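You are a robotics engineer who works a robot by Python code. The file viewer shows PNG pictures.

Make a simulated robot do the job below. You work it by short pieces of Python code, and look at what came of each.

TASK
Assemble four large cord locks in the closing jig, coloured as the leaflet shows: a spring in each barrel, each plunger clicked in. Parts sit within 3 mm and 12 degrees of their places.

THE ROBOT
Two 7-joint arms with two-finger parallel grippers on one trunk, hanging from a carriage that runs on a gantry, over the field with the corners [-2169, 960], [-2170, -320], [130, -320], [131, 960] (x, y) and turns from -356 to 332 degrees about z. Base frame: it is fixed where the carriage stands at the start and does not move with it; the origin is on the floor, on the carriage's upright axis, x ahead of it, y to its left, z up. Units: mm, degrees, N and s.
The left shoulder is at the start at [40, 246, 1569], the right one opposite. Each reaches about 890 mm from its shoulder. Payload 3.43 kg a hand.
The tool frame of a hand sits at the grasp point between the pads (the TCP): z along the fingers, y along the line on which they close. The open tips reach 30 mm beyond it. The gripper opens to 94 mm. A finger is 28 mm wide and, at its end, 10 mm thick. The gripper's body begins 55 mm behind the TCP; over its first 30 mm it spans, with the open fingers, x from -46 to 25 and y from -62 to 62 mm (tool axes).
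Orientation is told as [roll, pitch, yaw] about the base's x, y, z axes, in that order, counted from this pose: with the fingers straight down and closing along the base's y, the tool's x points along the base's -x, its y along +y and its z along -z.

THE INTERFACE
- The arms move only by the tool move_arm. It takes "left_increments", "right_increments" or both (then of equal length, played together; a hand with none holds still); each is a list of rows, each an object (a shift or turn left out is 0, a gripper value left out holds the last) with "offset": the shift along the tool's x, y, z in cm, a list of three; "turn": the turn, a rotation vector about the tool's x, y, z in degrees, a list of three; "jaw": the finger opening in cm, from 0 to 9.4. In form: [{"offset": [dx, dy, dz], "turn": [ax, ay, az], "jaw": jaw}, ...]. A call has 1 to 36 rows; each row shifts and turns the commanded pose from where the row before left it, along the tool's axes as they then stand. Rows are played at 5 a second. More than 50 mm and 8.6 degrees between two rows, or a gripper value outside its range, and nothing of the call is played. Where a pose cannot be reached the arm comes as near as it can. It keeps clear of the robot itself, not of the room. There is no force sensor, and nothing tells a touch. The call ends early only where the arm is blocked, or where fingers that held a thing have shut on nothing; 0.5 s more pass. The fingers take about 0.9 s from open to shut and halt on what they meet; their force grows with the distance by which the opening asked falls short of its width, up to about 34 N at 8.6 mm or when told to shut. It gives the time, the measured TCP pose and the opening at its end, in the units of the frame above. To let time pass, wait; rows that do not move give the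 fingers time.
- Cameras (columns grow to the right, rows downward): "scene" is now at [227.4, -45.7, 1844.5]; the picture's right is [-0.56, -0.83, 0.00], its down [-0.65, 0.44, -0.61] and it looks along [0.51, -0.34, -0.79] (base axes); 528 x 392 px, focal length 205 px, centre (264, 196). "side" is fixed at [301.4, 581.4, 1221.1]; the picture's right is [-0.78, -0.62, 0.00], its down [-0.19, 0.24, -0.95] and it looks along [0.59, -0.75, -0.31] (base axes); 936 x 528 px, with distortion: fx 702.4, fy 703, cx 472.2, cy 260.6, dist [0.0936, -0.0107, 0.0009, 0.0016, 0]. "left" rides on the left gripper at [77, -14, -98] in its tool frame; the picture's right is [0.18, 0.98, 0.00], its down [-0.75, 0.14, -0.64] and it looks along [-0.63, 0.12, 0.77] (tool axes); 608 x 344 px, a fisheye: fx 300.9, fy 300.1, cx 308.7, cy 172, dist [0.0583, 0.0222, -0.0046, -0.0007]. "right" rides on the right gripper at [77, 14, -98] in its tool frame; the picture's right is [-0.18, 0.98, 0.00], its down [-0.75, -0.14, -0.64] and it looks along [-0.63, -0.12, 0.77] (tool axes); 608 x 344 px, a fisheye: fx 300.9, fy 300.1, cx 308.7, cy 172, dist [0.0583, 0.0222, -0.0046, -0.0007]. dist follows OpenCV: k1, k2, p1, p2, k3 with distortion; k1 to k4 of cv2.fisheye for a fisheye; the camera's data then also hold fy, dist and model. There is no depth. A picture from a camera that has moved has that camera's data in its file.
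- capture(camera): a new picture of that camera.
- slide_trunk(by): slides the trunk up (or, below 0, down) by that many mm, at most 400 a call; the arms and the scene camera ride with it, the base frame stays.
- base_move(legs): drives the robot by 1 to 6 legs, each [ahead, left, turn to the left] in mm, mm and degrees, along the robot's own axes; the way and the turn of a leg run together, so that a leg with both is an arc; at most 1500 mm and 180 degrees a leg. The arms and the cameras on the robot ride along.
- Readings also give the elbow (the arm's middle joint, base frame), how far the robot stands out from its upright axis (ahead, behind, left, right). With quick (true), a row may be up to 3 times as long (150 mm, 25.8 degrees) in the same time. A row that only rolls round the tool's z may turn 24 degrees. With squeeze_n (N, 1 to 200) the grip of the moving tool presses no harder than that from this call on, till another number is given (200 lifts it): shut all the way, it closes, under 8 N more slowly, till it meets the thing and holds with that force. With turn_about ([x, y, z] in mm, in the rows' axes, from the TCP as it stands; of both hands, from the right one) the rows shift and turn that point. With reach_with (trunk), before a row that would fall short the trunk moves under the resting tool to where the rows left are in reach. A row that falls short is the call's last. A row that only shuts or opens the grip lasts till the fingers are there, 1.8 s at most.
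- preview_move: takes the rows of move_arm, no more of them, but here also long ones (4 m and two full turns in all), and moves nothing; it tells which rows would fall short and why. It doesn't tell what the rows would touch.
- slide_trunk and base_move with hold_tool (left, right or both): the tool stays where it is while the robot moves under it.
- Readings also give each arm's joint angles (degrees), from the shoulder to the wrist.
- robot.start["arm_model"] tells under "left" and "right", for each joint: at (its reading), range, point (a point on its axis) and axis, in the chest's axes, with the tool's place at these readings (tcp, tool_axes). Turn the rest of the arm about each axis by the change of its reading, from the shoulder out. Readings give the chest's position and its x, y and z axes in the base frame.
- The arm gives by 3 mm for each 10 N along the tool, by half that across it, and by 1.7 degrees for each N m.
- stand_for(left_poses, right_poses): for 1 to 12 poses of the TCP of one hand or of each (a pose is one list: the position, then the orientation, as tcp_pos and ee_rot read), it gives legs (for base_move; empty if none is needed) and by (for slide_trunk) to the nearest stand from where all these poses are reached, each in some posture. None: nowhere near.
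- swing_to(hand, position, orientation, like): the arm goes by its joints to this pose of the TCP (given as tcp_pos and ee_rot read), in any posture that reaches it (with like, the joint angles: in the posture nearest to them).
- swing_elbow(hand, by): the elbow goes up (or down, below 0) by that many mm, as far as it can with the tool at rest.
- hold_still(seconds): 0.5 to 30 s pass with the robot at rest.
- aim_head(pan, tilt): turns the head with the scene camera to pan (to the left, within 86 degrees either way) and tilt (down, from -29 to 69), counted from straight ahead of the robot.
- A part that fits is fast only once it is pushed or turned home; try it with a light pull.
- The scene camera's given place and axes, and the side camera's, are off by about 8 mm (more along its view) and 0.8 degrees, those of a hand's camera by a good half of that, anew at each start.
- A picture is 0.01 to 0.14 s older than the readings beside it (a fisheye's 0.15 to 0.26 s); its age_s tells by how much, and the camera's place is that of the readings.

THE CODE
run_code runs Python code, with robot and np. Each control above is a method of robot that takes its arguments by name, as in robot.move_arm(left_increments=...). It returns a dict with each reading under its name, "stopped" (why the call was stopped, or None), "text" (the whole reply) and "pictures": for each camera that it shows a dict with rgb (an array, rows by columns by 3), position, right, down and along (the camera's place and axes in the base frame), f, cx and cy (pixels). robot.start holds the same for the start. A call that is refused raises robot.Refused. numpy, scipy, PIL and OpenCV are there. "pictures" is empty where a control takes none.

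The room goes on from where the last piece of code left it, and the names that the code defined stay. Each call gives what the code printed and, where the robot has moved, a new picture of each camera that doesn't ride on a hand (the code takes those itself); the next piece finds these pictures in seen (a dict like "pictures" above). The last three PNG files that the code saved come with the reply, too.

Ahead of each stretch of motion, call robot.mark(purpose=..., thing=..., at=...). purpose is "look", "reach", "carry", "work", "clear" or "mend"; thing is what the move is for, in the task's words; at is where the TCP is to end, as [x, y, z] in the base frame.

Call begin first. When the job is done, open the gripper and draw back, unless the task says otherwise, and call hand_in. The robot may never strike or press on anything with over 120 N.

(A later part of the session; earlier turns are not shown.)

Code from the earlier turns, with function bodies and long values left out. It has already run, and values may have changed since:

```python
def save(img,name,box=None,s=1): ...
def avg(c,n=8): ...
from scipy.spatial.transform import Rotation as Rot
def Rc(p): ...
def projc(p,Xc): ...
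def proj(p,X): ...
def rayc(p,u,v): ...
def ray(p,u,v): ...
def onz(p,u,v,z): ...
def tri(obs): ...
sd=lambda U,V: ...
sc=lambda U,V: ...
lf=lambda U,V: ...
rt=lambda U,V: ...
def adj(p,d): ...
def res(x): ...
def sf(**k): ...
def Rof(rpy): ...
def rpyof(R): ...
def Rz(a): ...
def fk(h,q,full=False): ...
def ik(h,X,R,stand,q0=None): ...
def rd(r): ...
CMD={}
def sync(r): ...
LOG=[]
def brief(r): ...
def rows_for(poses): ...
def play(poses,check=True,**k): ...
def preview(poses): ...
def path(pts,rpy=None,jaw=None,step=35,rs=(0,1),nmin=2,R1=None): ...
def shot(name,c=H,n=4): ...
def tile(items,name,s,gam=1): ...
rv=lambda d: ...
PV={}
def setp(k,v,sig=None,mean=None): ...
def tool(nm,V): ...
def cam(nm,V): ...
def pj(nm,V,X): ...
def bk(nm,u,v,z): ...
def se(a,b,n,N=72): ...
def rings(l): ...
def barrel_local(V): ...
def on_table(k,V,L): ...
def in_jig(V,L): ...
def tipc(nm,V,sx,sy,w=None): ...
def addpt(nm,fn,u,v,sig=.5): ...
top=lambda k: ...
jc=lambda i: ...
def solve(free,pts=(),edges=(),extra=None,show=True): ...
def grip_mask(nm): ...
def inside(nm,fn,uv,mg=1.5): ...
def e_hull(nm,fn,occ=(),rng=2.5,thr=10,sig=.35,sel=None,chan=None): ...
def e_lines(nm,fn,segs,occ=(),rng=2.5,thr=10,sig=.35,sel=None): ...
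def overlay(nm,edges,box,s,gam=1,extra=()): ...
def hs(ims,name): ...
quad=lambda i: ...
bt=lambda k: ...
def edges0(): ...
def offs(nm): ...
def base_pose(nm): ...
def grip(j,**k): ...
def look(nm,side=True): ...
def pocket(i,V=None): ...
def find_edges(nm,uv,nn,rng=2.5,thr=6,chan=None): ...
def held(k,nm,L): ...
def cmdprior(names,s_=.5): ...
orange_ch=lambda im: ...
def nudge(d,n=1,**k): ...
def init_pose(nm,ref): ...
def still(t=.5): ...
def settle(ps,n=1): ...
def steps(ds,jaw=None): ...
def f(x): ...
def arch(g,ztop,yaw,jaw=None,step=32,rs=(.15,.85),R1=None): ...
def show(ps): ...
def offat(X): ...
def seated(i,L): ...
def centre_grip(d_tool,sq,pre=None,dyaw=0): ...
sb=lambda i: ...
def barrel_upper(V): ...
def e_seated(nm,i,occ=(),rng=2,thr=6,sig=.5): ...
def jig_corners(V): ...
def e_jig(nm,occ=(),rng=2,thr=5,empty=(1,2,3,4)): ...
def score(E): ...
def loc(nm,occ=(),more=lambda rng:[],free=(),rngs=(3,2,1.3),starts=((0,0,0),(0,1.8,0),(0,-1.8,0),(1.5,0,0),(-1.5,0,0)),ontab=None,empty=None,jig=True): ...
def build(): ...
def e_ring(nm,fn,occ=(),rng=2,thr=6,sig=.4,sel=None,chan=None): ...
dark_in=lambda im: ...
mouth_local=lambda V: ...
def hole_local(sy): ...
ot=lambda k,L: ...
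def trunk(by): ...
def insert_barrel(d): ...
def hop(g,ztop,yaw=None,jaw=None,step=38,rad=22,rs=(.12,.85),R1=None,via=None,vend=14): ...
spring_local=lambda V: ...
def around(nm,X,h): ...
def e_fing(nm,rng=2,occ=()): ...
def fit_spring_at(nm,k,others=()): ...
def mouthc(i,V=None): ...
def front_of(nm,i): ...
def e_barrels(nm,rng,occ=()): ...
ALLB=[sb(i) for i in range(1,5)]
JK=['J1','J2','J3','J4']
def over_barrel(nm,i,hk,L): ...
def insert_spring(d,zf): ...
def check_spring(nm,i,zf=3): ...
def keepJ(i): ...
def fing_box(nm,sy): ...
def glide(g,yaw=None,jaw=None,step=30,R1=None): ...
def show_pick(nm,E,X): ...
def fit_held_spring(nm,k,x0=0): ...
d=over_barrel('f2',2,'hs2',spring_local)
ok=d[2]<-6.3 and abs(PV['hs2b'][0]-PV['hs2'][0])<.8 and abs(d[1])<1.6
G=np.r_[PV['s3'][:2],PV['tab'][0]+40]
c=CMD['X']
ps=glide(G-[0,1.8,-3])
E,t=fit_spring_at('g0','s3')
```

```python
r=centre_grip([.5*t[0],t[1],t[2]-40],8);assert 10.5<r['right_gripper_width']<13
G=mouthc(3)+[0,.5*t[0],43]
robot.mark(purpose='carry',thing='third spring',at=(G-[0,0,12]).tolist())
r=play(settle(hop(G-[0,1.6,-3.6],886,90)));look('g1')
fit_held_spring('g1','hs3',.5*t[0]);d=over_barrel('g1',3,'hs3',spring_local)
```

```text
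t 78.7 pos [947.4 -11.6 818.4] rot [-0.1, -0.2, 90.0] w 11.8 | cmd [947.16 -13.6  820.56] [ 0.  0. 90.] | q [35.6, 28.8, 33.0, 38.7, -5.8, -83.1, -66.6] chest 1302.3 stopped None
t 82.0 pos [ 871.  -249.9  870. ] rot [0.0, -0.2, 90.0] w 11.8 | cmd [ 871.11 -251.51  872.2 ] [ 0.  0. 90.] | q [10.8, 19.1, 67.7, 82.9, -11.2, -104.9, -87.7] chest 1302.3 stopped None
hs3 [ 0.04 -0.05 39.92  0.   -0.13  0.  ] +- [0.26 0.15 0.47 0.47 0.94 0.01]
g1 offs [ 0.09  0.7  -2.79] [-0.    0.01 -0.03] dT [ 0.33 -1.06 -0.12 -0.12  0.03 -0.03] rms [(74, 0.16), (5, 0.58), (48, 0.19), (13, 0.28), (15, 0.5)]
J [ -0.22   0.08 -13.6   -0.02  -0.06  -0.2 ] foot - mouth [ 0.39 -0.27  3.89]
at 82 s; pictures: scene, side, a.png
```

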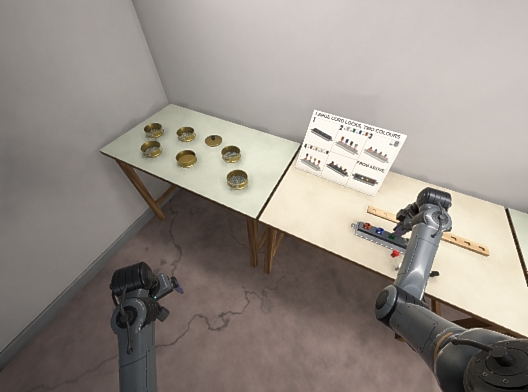

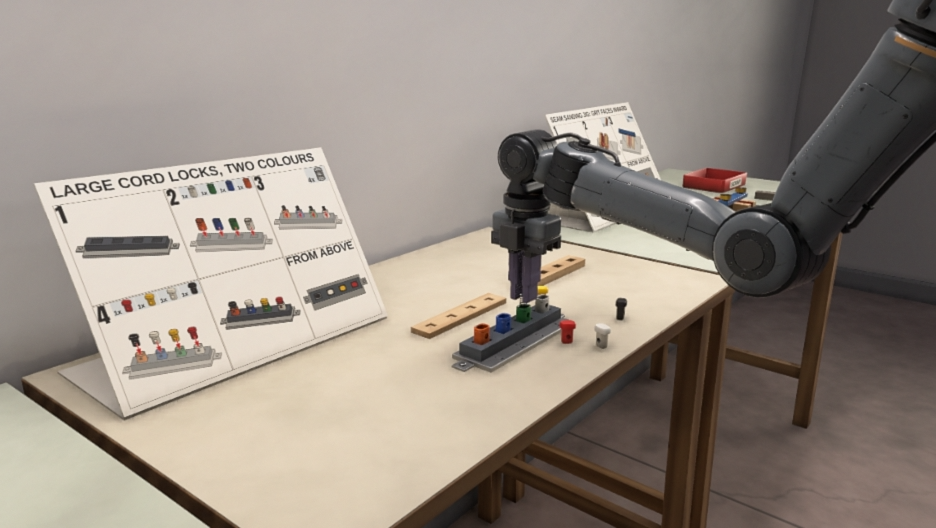

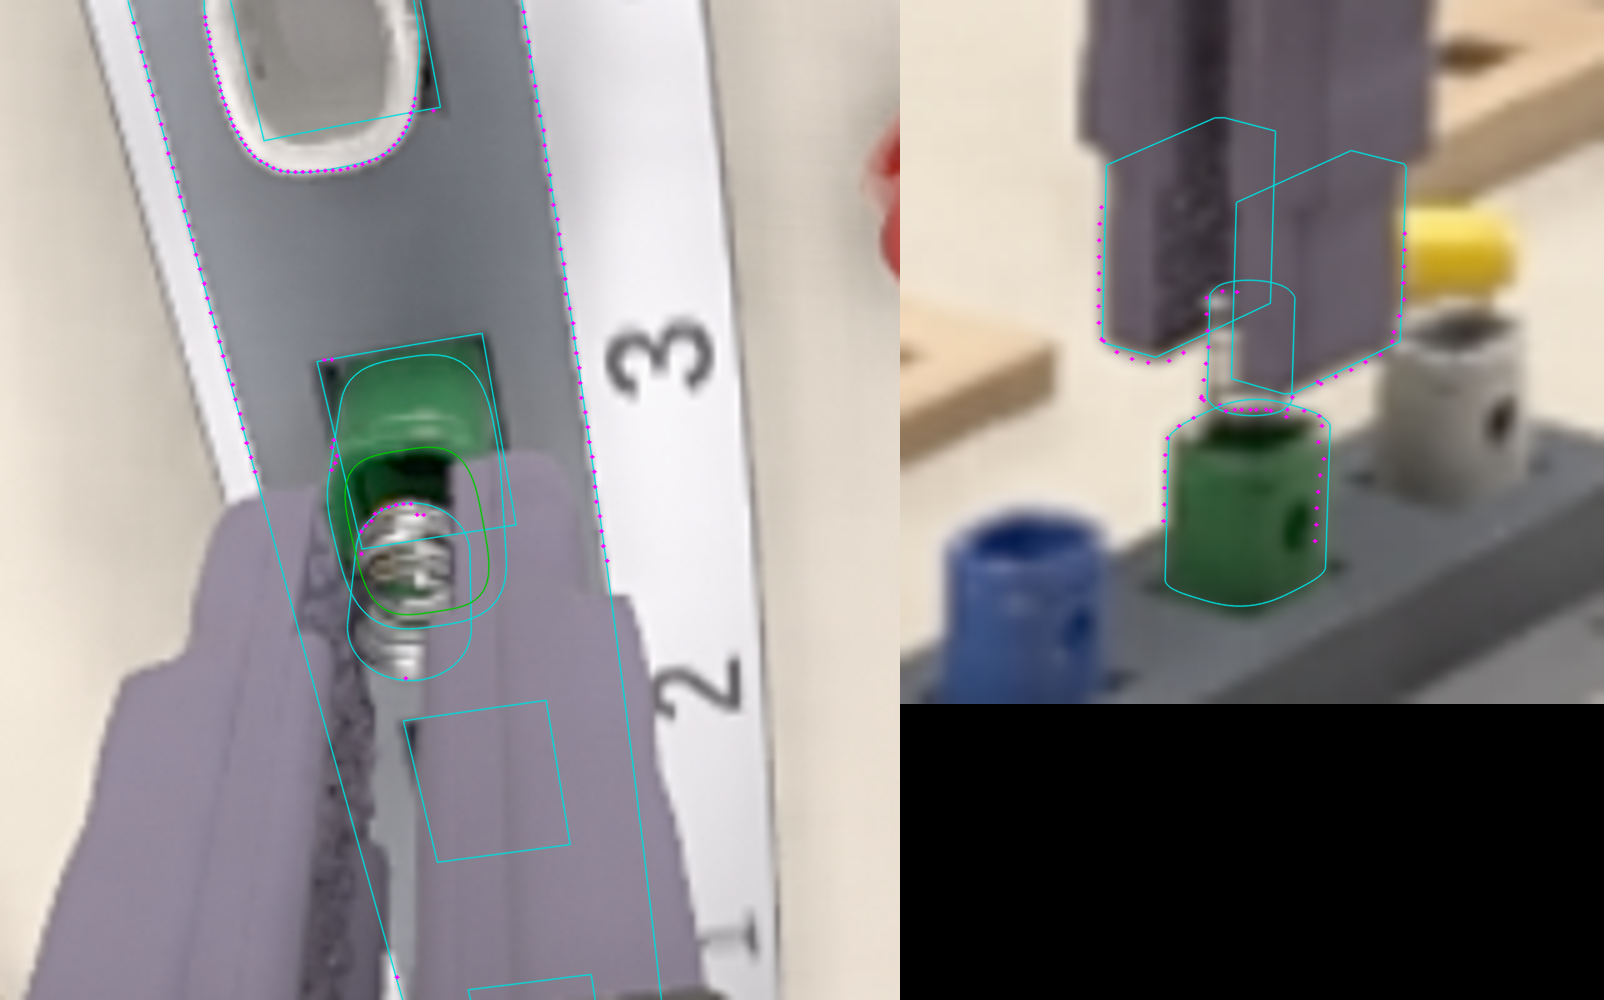

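```python
r=insert_spring(d+[0,-.2,-.3],PV['hs3'][2]);look('g2')
d=over_barrel('g2',3,'hs3',spring_local)
# plan the stand for the far spring
for st in [(128,-318,75,1230),(128,-318,75,1200),(128,-318,75,1170),(128,-318,68,1200),(128,-318,62,1200),(128,-318,68,1230),(128,-318,68,1260)]:
    out=[]
    for nm,X,rpy in [('s4',[1049,-469,820],[0,0,90]),('s4y0',[1049,-469,820],[0,0,0]),('s4t5',[1049,-469,820],rpyof(Rot.from_euler('y',-5,degrees=True).as_matrix()@Rof([0,0,0]))),('s4up',[1049,-469,880],[0,0,90]),('j4',[871,-302,885],[0,0,90]),('pw',[755,-290,880],[0,0,90])]:
        q,e,el=ik('right',X,Rof(rpy),st,[20,50,60,40,0,-90,-rpy[2]]);out.append(f"{nm}:{e:.0f}/{q[3]:.0f}/{q[5]:.0f}")
    print(st,' '.join(out))
```

```text
t 83.4 pos [ 869.5 -249.2  857.9] rot [0.0, -0.2, 90.0] w 11.8 | cmd [ 870.72 -251.04  860.69] [ 0.  0. 90.] | q [10.4, 18.8, 67.5, 81.6, -11.2, -103.1, -87.4] chest 1302.3 stopped None
g2 offs [-0.37  2.57 -2.78] [ 0.03  0.03 -0.04] dT [ 0.38  0.4   0.14 -0.07  0.01  0.01] rms [(79, 0.25), (1, 0.03), (53, 0.29), (6, 0.14), (15, 0.27)]
J [  0.02  -0.01 -13.6    0.     0.     0.02] foot - mouth [-0.75  2.19 -7.62]
(128, -318, 75, 1230) s4:14/10/-76 s4y0:14/10/-76 s4t5:1/10/-72 s4up:0/10/-82 j4:29/94/-112 pw:47/119/-112
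(128, -318, 75, 1200) s4:6/10/-79 s4y0:6/10/-79 s4t5:0/27/-82 s4up:0/25/-91 j4:48/96/-112 pw:67/122/-112
(128, -318, 75, 1170) s4:0/10/-82 s4y0:0/10/-82 s4t5:0/34/-88 s4up:0/31/-96 j4:67/97/-112 pw:86/125/-112
(128, -318, 68, 1200) s4:6/10/-79 s4y0:6/10/-79 s4t5:0/27/-82 s4up:0/25/-91 j4:45/94/-112 pw:66/120/-112
(128, -318, 62, 1200) s4:10/10/-78 s4y0:10/10/-78 s4t5:0/23/-80 s4up:0/19/-89 j4:41/91/-112 pw:65/117/-112
(128, -318, 68, 1230) s4:14/10/-76 s4y0:14/10/-76 s4t5:1/10/-72 s4up:0/10/-82 j4:26/92/-112 pw:46/117/-112
(128, -318, 68, 1260) s4:22/10/-73 s4y0:22/10/-73 s4t5:9/10/-68 s4up:6/10/-79 j4:6/90/-112 pw:27/114/-112
at 83 s; pictures: scene, side, a.png
```

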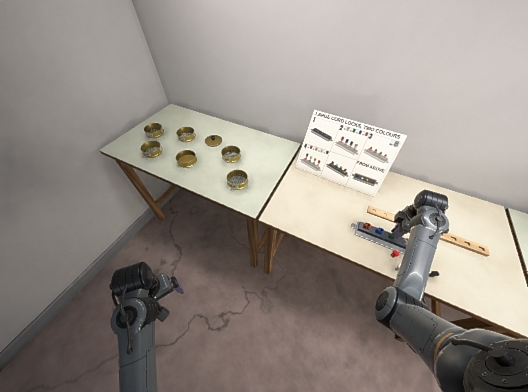

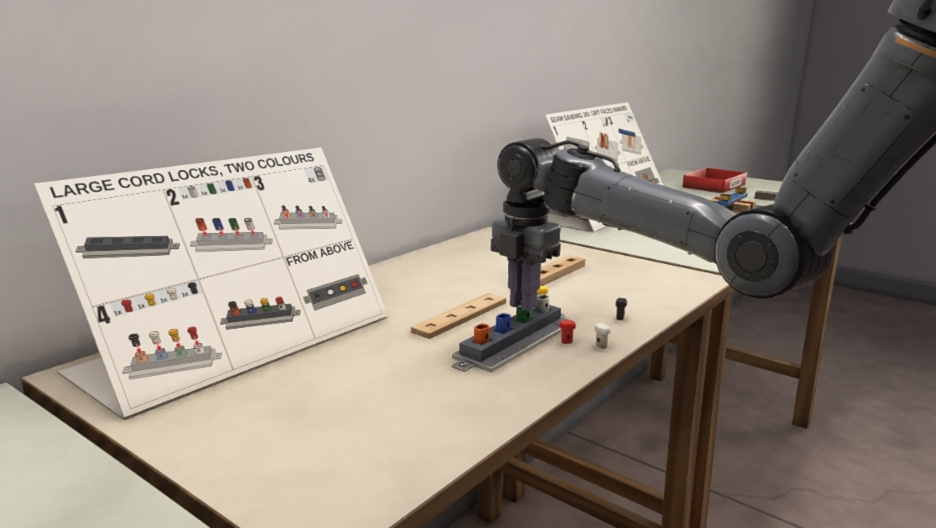

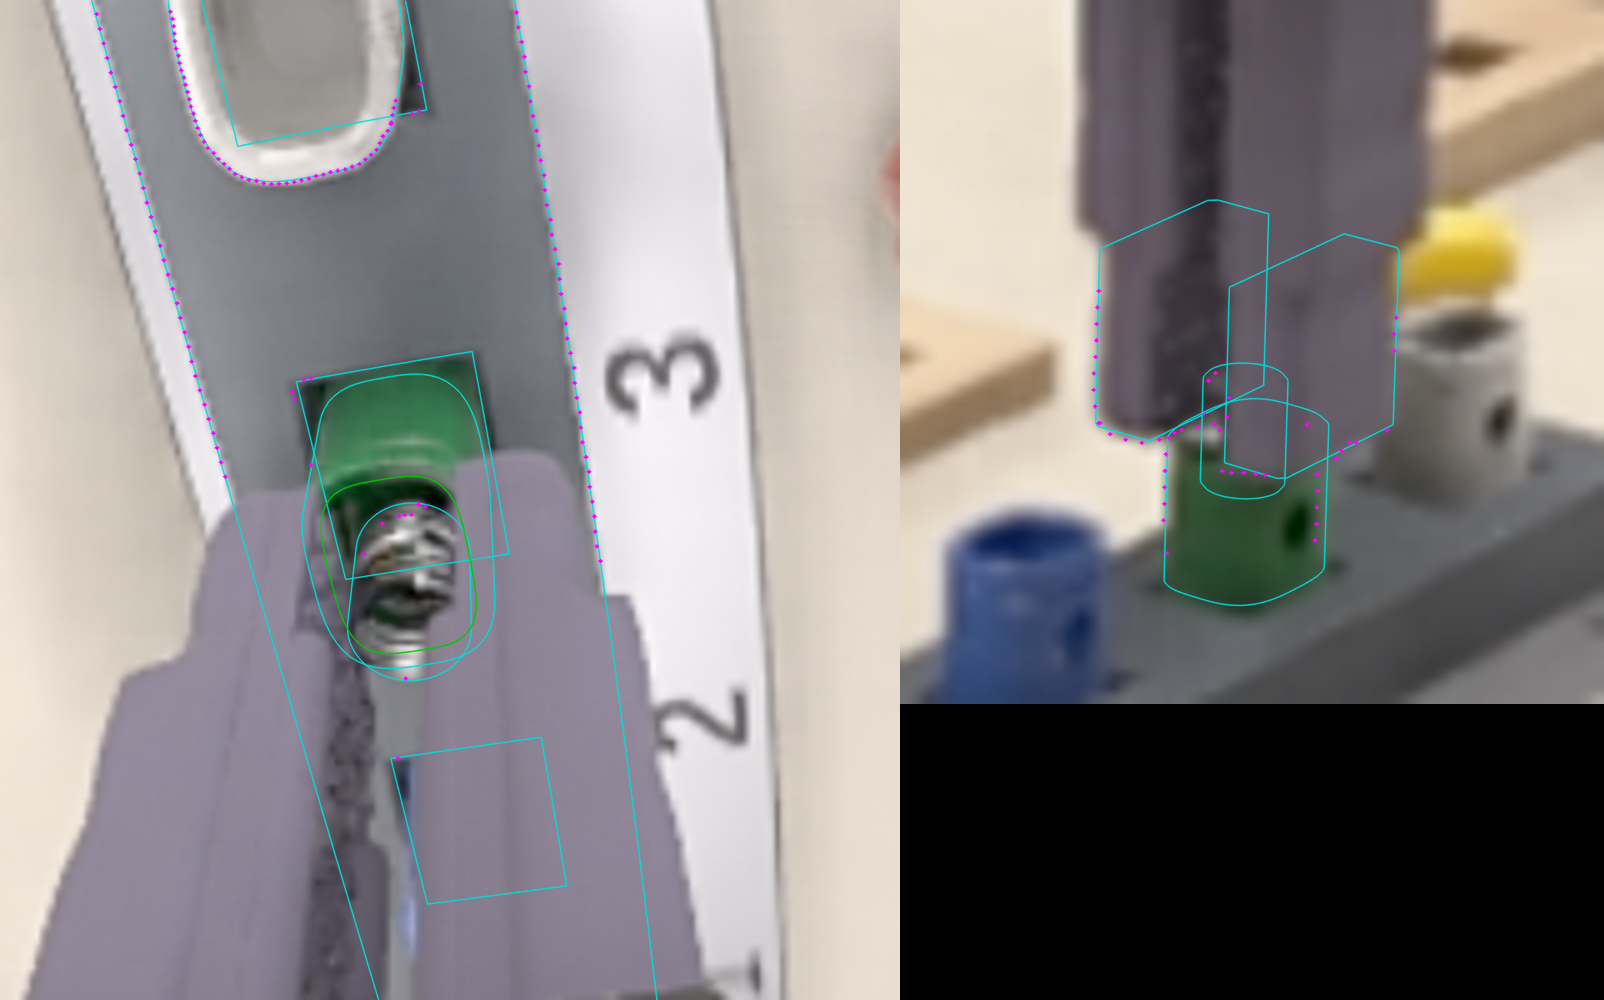

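```python
r=play(settle(steps([[.3,-1.6,-.3]])));look('g3')
d=over_barrel('g3',3,'hs3',spring_local)
if abs(d[1])<1.3:
    robot.mark(purpose='clear',thing='third spring',at=(mouthc(3)+[0,0,60]).tolist())
    r=grip(28);look('g4')
    Eg4=check_spring('g4',3)
```

```text
t 83.9 pos [ 869.5 -251.9  859.5] rot [-0.1, -0.1, 89.9] w 11.8 | cmd [ 871.02 -252.64  860.39] [ 0.  0. 90.] | q [10.3, 18.8, 67.7, 81.8, -11.3, -103.1, -87.5] chest 1302.3 stopped None
g3 offs [-0.35  2.78 -3.47] [ 0.07 -0.05 -0.09] dT [ 0.8   2.02 -1.61  0.04  0.03 -0.01] rms [(80, 0.17), (54, 0.2), (7, 0.55), (15, 0.25)]
J [  0.    0.  -13.6   0.   -0.   -0. ] foot - mouth [-0.36  0.83 -8.6 ]
t 84.9 pos [ 869.8 -250.   857.8] rot [-0.1, -0.1, 90.0] w 27.4 | cmd [ 871.02 -252.64  860.39] [ 0.  0. 90.] | q [10.4, 18.9, 67.7, 81.5, -11.3, -103.0, -87.5] chest 1302.3 stopped None
g4 offs [-0.03  1.93 -3.66] [-0.03 -0.07 -0.06] dT [ 0.03 -0.67 -0.65 -0.05  0.02 -0.01] rms [(86, 0.22), (35, 0.28), (51, 0.47), (56, 0.28)]
J [ -0.02  -0.   -13.68  -0.     0.02  -0.91]
at 85 s; pictures: scene, side, a.png, b.png
```

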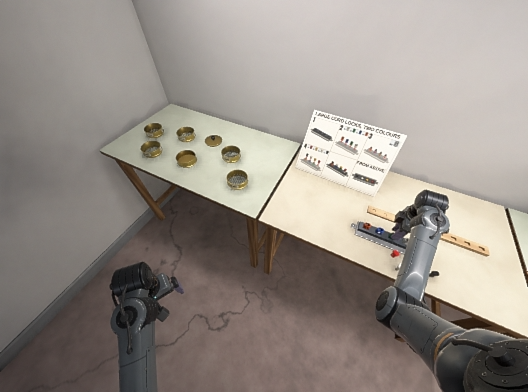

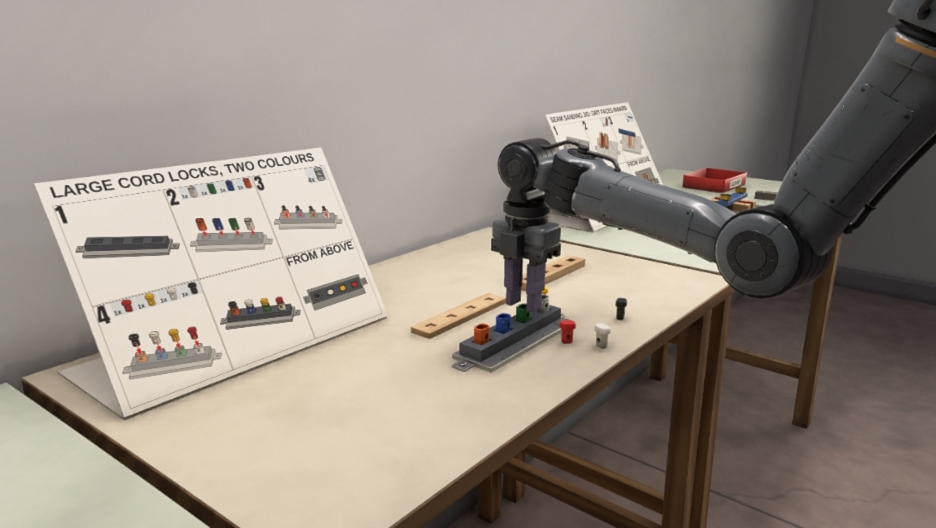

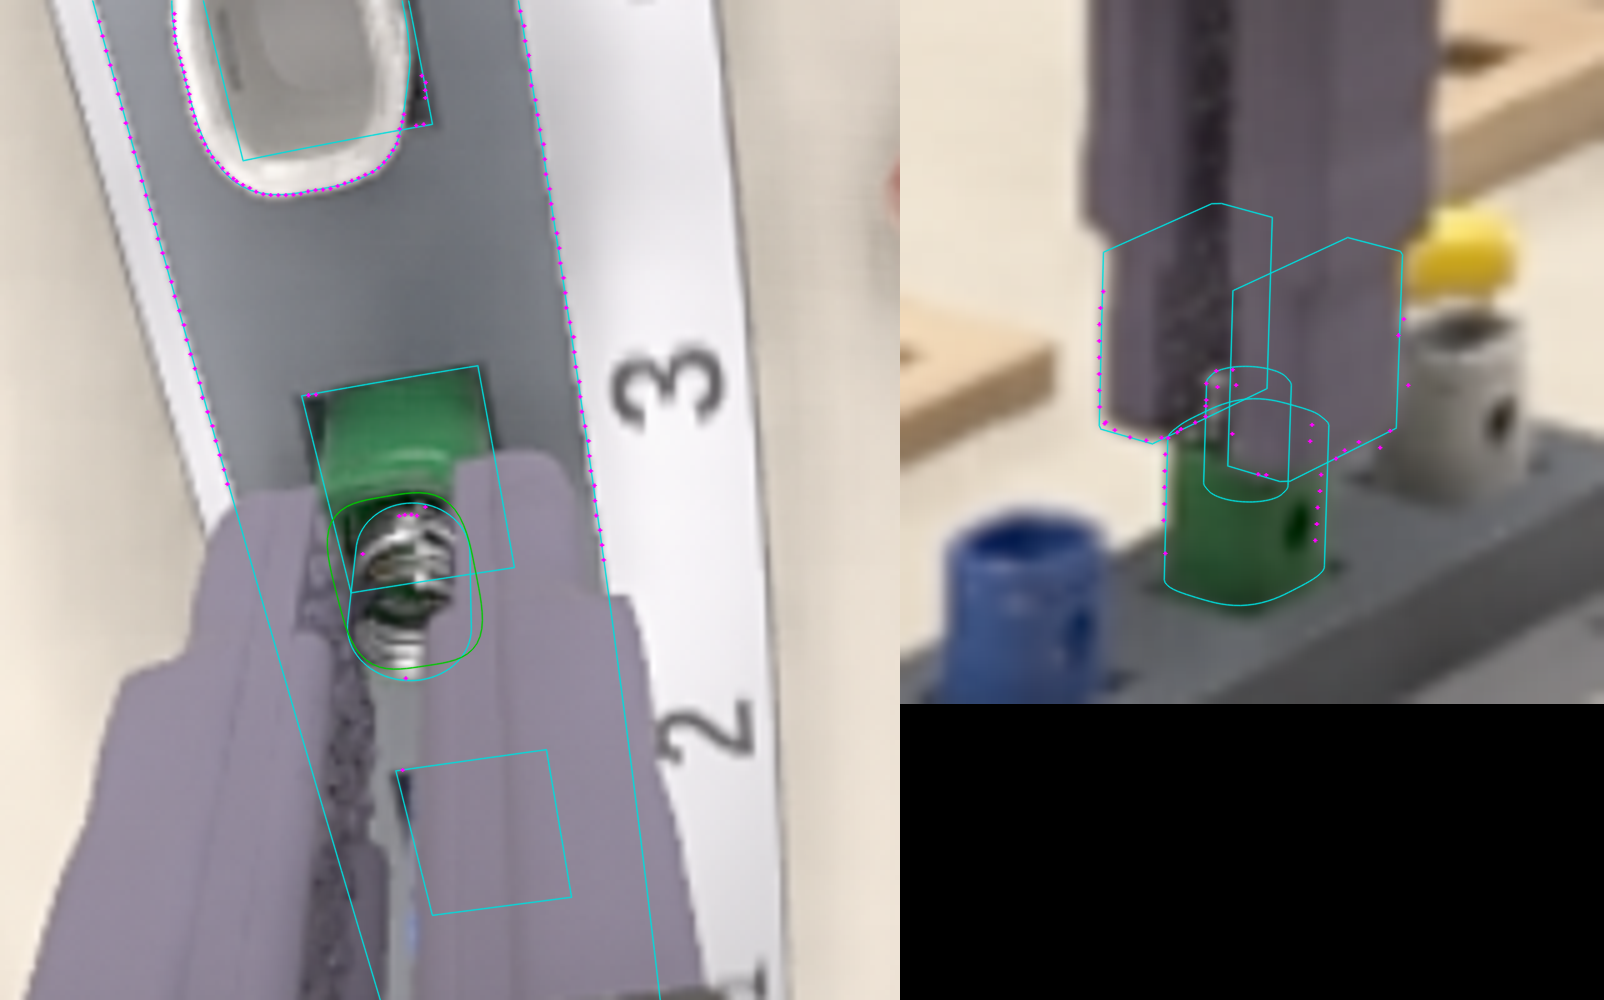

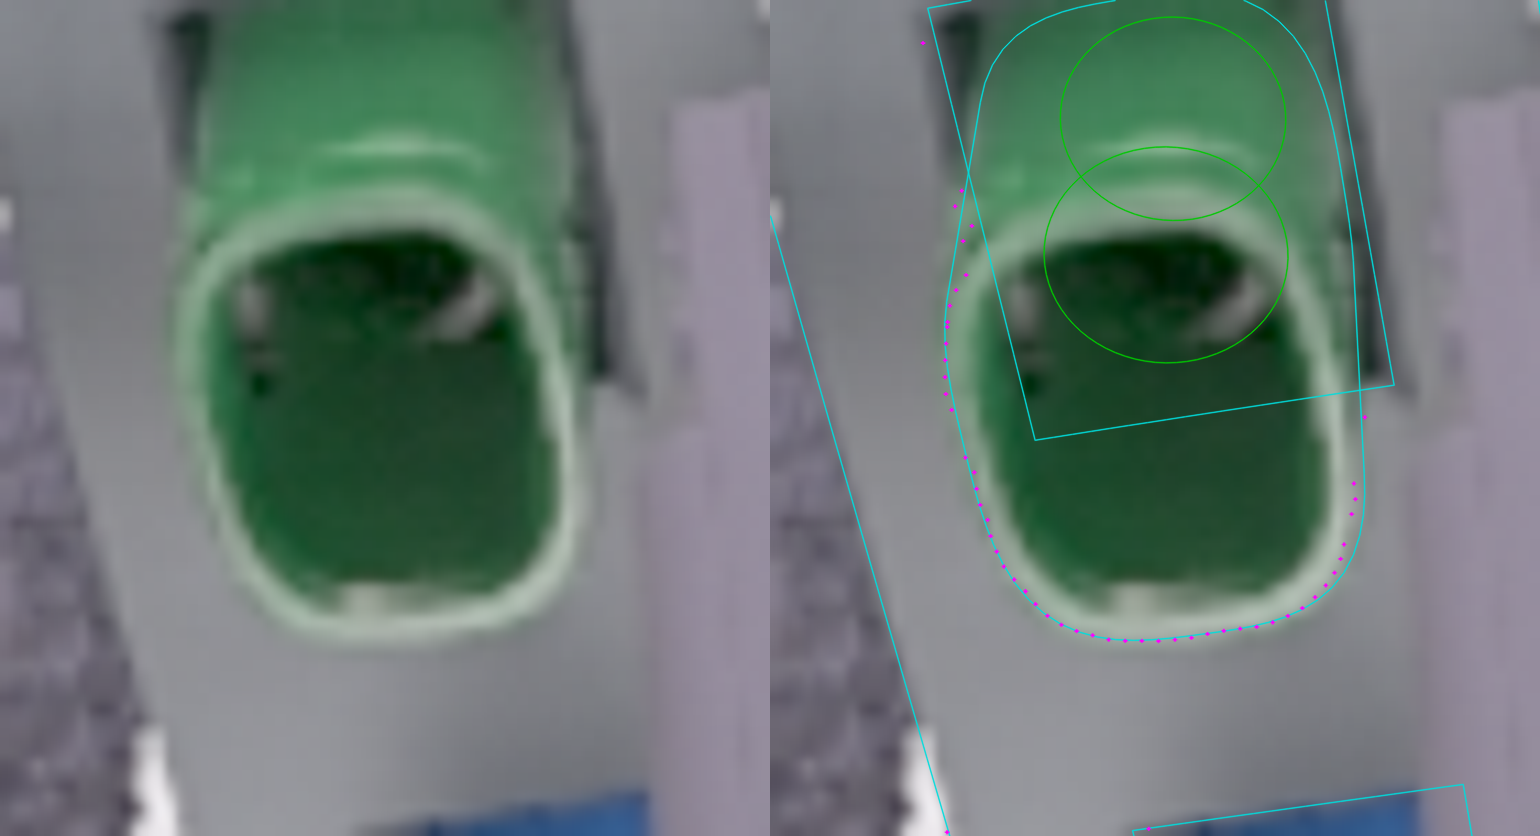

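```python
keepJ(3)
c=CMD['X'];r=play(path([[c[0],c[1],893]],step=15))
cp=np.mean([l[2]['chest position'][:2] for l in LOG[-25:]],0);hd=np.mean([np.degrees(np.arctan2(l[2]['chest axes'][0][1],l[2]['chest axes'][0][0])) for l in LOG[-25:]]);print(cp,hd,r['robot x, y, heading'])
robot.mark(purpose='reach',thing='fourth spring',at=[1049,-469,818])
dth=70-hd;th=np.radians(dth);V=np.array([[np.sin(th),-(1-np.cos(th))],[1-np.cos(th),np.sin(th)]])/th
al=np.linalg.solve(V,Rz(-hd)[:2,:2]@(np.array([128.5,-317])-cp));print(al)
r=robot.base_move(legs=[[float(al[0]),float(al[1]),float(dth)]]);print(r['text'])
CMD['X']=np.r_[np.array(r['right_tcp_pos'][:2])-[-.7,2],893];CMD['R']=Rof([0,0,r['right_ee_rot'][2]]);LOG.append((CMD['X'].copy(),CMD['R'].copy(),r))
look('h0');Eh0=loc('h0',ALLB,lambda rng:e_barrels('h0',rng)+e_fing('h0',rng),JK,rngs=(4,2.5,1.3));print(PV['J4'])
hs([overlay('h0',Eh0,(0,0,608,250),2,.8)],'a.png')
```

```text
t 86.0 pos [ 869.7 -251.   889.9] rot [-0.1, -0.1, 89.9] w 27.4 | cmd [ 871.02 -252.64  893.  ] [ 0.  0. 90.] | q [11.6, 19.5, 67.9, 85.3, -11.6, -107.9, -87.8] chest 1302.3 stopped None
[ 127.64 -114.26] 60.38943544139659 [126.7, -112.0, 60.6]
[-183.89  -85.93]
t: 88.1
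left_tcp_pos: [191.7, 221.0, 857.9]
left_ee_rot: [-0.1, -0.1, 70.3]
left_gripper_width: 93.9
left_joint angles: [18.9, -4.7, -13.5, 84.2, 0.3, -103.7, 14.0]
left_elbow: [-7.7, -74.2, 993.5]
right_tcp_pos: [884.6, -322.8, 892.7]
right_ee_rot: [0.0, -0.1, 99.8]
right_gripper_width: 27.4
right_joint angles: [11.6, 19.6, 67.9, 85.2, -11.6, -107.8, -87.8]
right_elbow: [533.5, -337.8, 997.7]
trunk travel left (down, up): [-455.0, 326.0]
robot x, y, heading: [131.8, -312.1, 70.4]
stands out: [573.0, 94.0, 308.0, 767.0]
chest position: [129.3, -316.3, 1301.0]
chest axes: [[0.3378, 0.9412, 0.0003], [-0.9412, 0.3378, 0.0001], [0.0, -0.0003, 1.0]]
head pan, tilt: [-34.1, 52.1]
h0 offs [ 1.02  1.65 -3.84] [-0.44  0.2   0.12] dT [ 0.99 -0.93 -1.85 -0.46  0.22  0.09] rms [(135, 0.2), (19, 0.82), (16, 0.17), (23, 0.34), (26, 0.6)]
[ -0.05  -0.26 -13.68   0.1   -0.01   0.02]
at 88 s; pictures: scene, side, a.png
```

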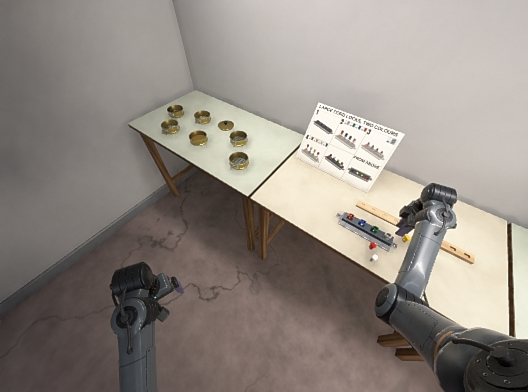

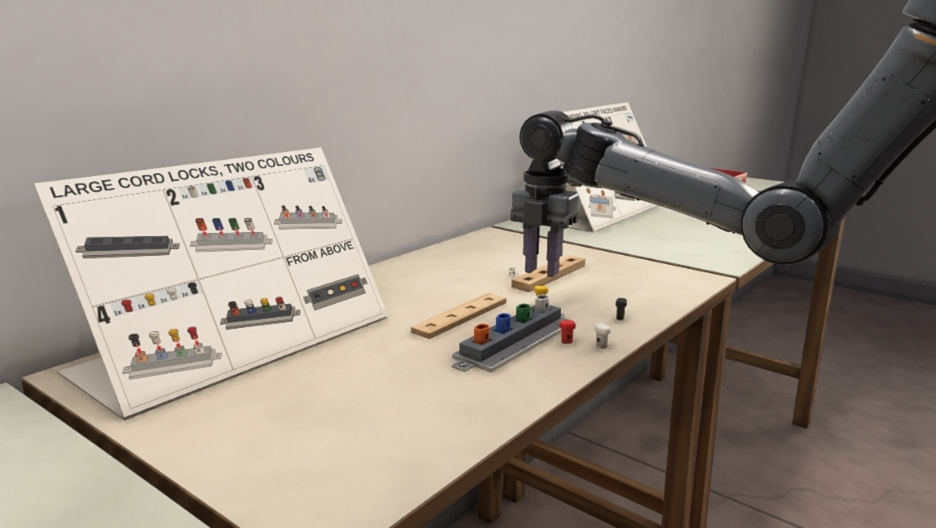

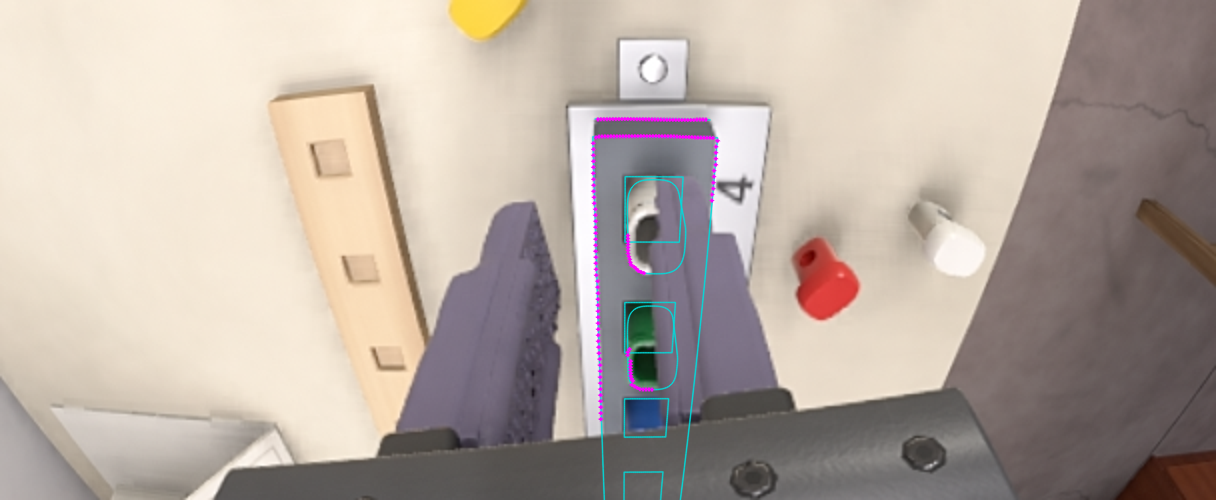

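```python
CMD['R']=Rof([0,0,99.87]);CMD['X']=CMD['X']+[1.2,0,0]
ps=path([[1014,-448,884]],[0,0,90],step=38);preview(ps)
r=play(ps)
r=trunk(-185);look('h1')
setp('s4',PV['s4'],[2,2,.01])
E,t=fit_spring_at('h1','s4');hs([overlay('h1',E,(0,0,608,250),2,.8),overlay('h1',E,around('h1',np.r_[PV['s4'][:2],786],20),10)],'a.png')
G=np.r_[PV['s4'][:2],PV['tab'][0]+40];ps=glide(G-[-.5,1.8,-3],step=20);preview(ps)
```

```text
every row is in reach
t 89.9 pos [1013.5 -447.   880.9] rot [-0.1, -0.2, 89.7] w 27.4 | cmd [1014. -448.  884.] [ 0.  0. 90.] | q [13.4, 50.1, 72.6, 36.6, -8.9, -88.1, -89.5] chest 1303.0 stopped None
t 93.1 pos [1013.1 -446.5  881.4] rot [-0.1, -0.2, 89.8] w 27.4 | cmd [1014. -448.  884.] [ 0.  0. 90.] | q [19.1, 54.3, 71.4, 57.0, -9.2, -113.7, -90.3] chest 1116.3 stopped None
h1 offs [-0.94  2.63 -3.92] [ 0.14 -0.06 -0.21] dT [-0.21  0.25 -0.37  0.01  0.01  0.03] rms [(46, 0.53), (23, 0.2), (24, 0.26)]
spring foot in tool [ 24.06 -36.55 102.03] [-0.06 -0.14 89.8 ] [array([1049.64, -469.31,   -0.  ])]
every row is in reach
at 93 s; pictures: scene, side, a.png
```

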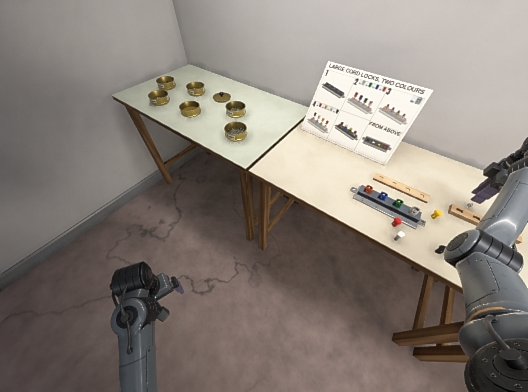

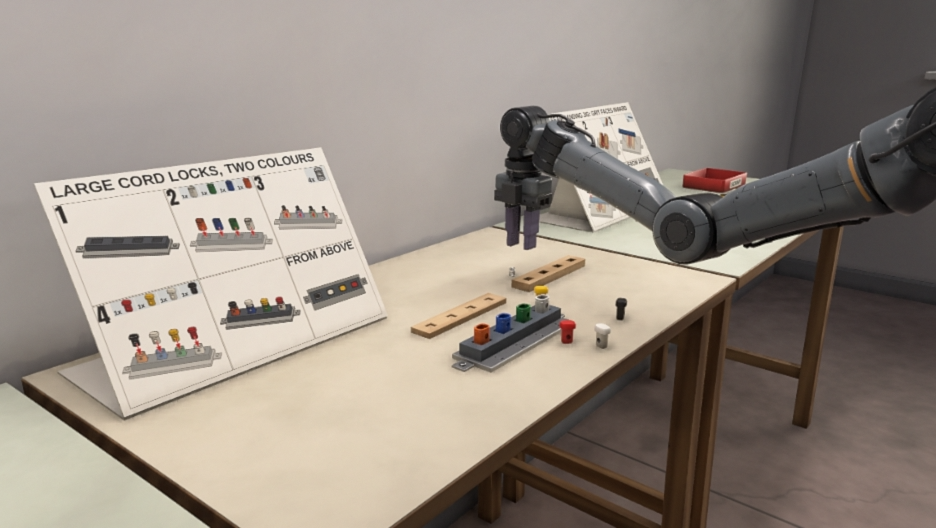

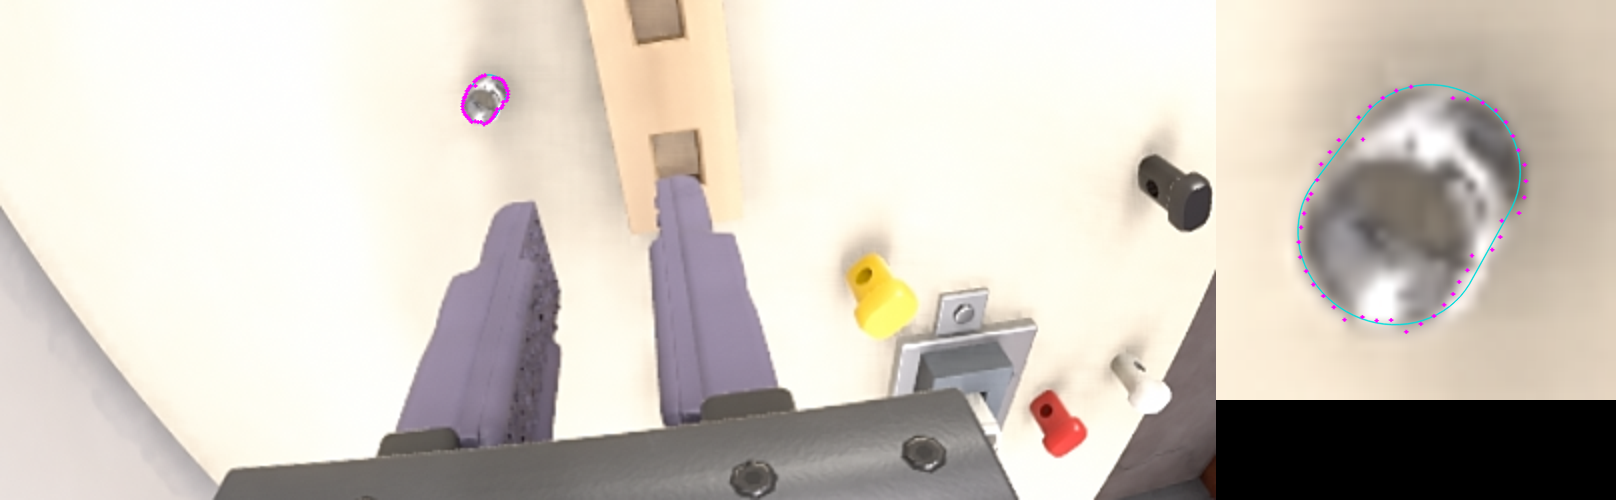

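```python
ps=glide(G-[-.8,2.3,-3.5],step=20)
r=play(settle(ps,2));look('h2')
setp('s4',PV['s4'],[.5,.5,.01]);E,t=fit_spring_at('h2','s4');show_pick('h2',E,G-[0,0,22])
```

```text
t 95.1 pos [1050.7 -471.4  816.7] rot [-0.1, -0.2, 89.7] w 27.4 | cmd [1050.44 -471.61  821.53] [ 0.  0. 90.] | q [21.0, 64.3, 67.8, 28.6, -8.5, -94.8, -91.6] chest 1116.4 stopped None
h2 offs [ 0.77  2.3  -5.69] [ 0.12 -0.01 -0.27] dT [ 0.31  1.23 -0.44  0.01  0.06  0.01] rms [(59, 0.37), (12, 0.22), (19, 0.31)]
spring foot in tool [ 0.32  1.51 37.81] [-0.01 -0.12 89.73] [array([1049.71, -469.55,   -0.  ])]
at 95 s; pictures: scene, side, a.png
```

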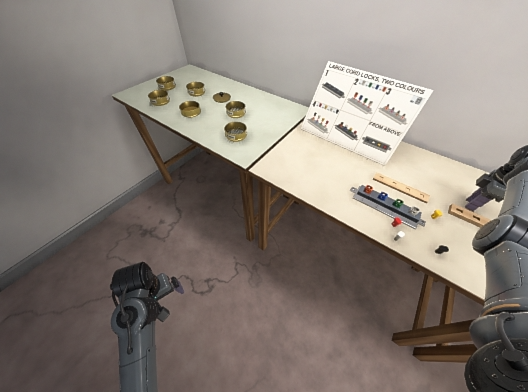

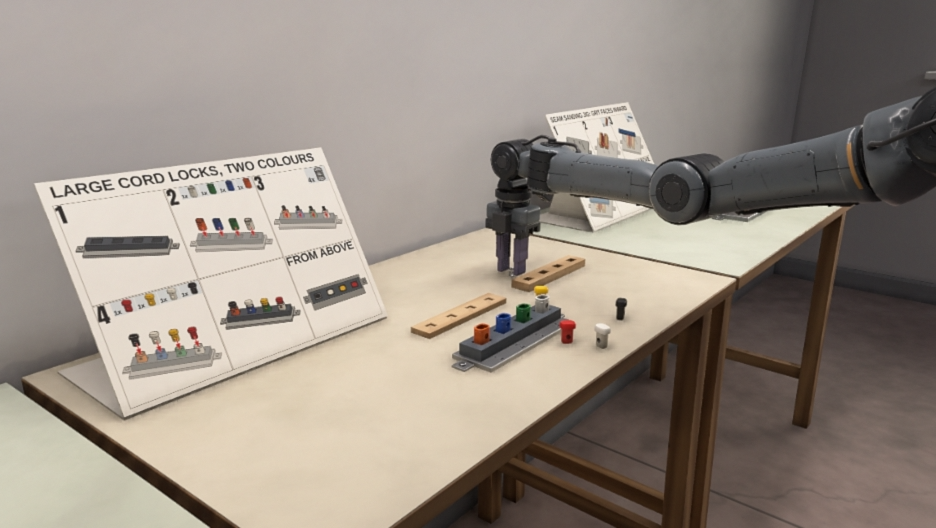

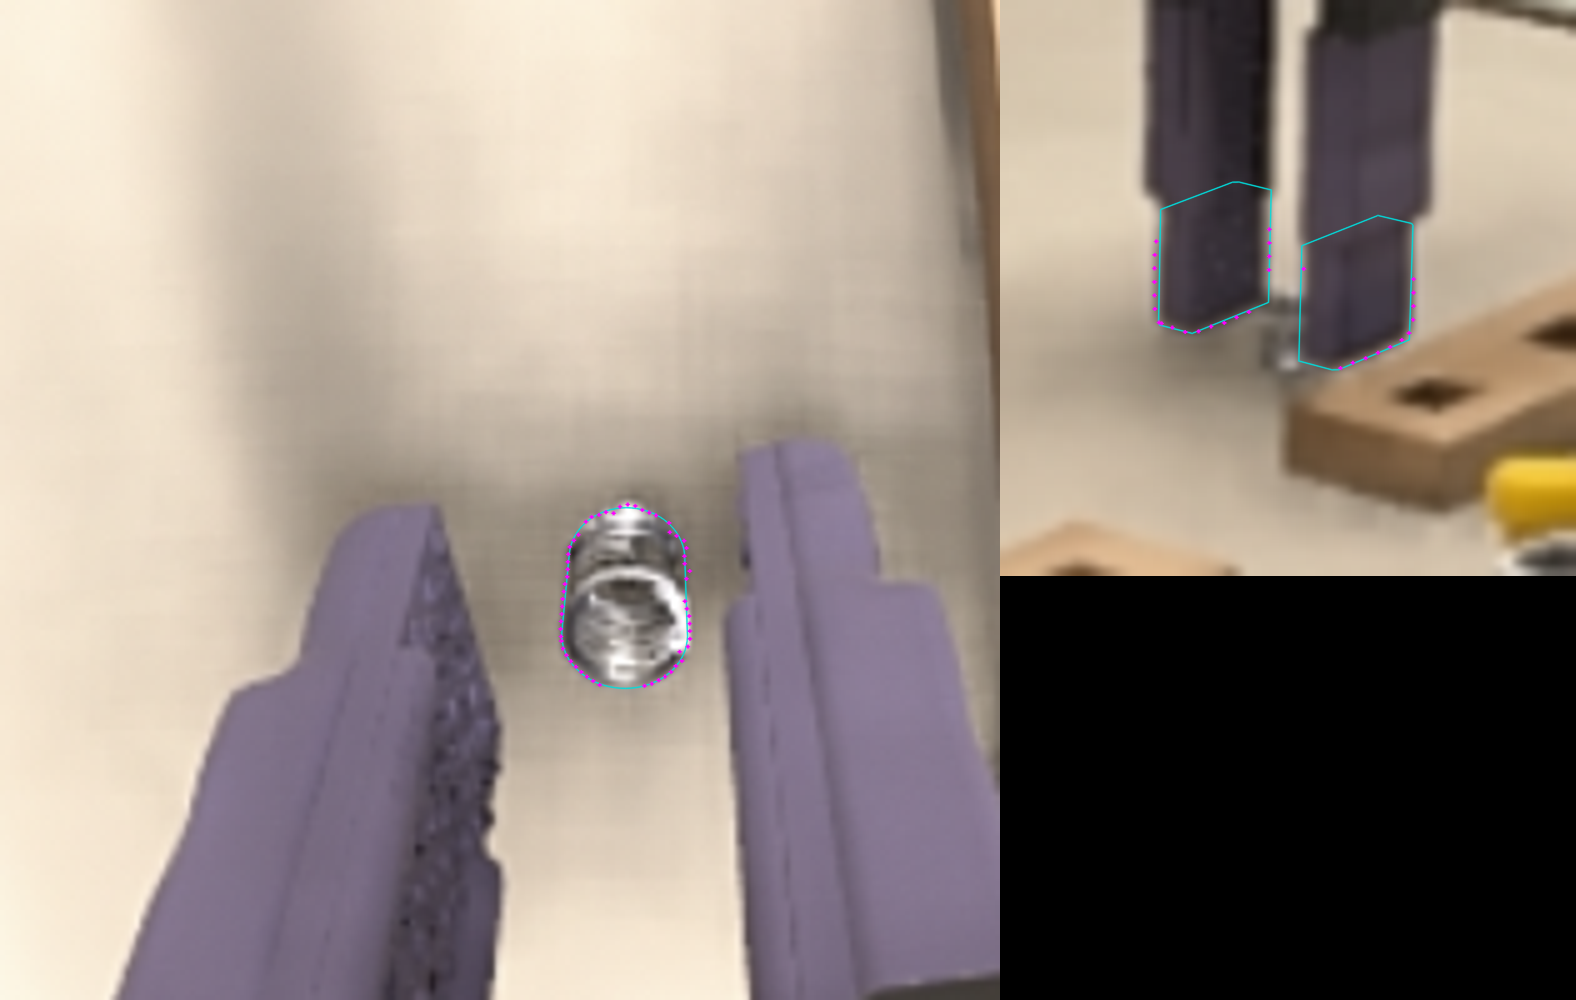

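```python
CMD['R']=Rz(-.2)@CMD['R']
r=centre_grip([0,t[1],t[2]-40],8);assert 10.5<r['right_gripper_width']<13
G=mouthc(4)+[0,t[0],43.5]
robot.mark(purpose='carry',thing='fourth spring',at=(G-[0,0,12]).tolist())
c=CMD['X'];ps=path([[c[0],c[1],848],[c[0]-15,c[1]+14,850],[1004,-428,853]],step=22);preview(ps);r=play(ps)
r=trunk(180)
g=G-[0,2,-3.5];c=CMD['X'];ps=path([[960,-387,885],[g[0]+15,g[1]-14,889],[g[0],g[1],887],g],[0,0,90],step=32);show(ps);preview(ps)
r=play(settle(ps,3));look('h3')
fit_held_spring('h3','hs4',t[0]);d=over_barrel('h3',4,'hs4',spring_local)
```

```text
t 96.7 pos [1048.7 -471.7  820.2] rot [-0.2, -0.1, 89.8] w 11.9 | cmd [1048.93 -471.61  823.72] [ 0.   0.  89.8] | q [19.6, 62.7, 69.4, 32.3, -8.8, -96.7, -91.4] chest 1116.4 stopped None
every row is in reach
t 98.1 pos [1001.7 -425.3  849.9] rot [-0.3, 0.0, 89.8] w 11.9 | cmd [1004. -428.  853.] [ 0.   0.  89.8] | q [18.5, 48.9, 71.2, 61.2, -10.4, -112.6, -87.7] chest 1116.4 stopped None
t 101.4 pos [1003.8 -424.1  849.4] rot [-0.2, -0.1, 89.8] w 11.9 | cmd [1004. -428.  853.] [ 0.   0.  89.8] | q [13.7, 46.1, 70.8, 39.1, -8.0, -86.5, -88.4] chest 1296.4 stopped None
[ 998.77 -423.13  856.56] [ 0.    0.   89.81] None
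[ 982.48 -407.97  865.36] [ 0.    0.   89.84] None
[ 959.95 -387.05  873.93] [ 0.    0.   89.87] None
[ 936.96 -365.72  879.89] [ 0.   0.  89.9] None
[ 913.71 -344.16  883.61] [ 0.    0.   89.93] None
[ 890.33 -322.47  884.51] [ 0.    0.   89.96] None
[ 873.39 -306.75  879.44] [ 0.    0.   89.99] None
[ 870.99 -304.51  872.52] [ 0.  0. 90.] None
every row is in reach
t 103.6 pos [ 870.8 -302.5  869.4] rot [-0.2, 0.1, 90.2] w 11.9 | cmd [ 870.99 -304.51  872.52] [ 0.  0. 90.] | q [10.2, 16.8, 64.6, 86.8, -8.0, -106.2, -78.0] chest 1296.5 stopped None
hs4 [ 0.39  0.09 40.08  0.04 -0.04 -0.  ] +- [0.27 0.14 0.47 0.5  1.   0.01]
h3 offs [ 0.35  1.85 -4.51] [-0.2  -0.14  0.19] dT [ 0.18 -0.57 -0.87 -0.12  0.07 -0.06] rms [(105, 0.3), (4, 0.24), (13, 0.18), (12, 0.57)]
J [  0.16  -0.06 -13.6    0.01   0.03   0.14] foot - mouth [ 0.14 -0.61  2.33]
at 104 s; pictures: scene, side, a.png
```

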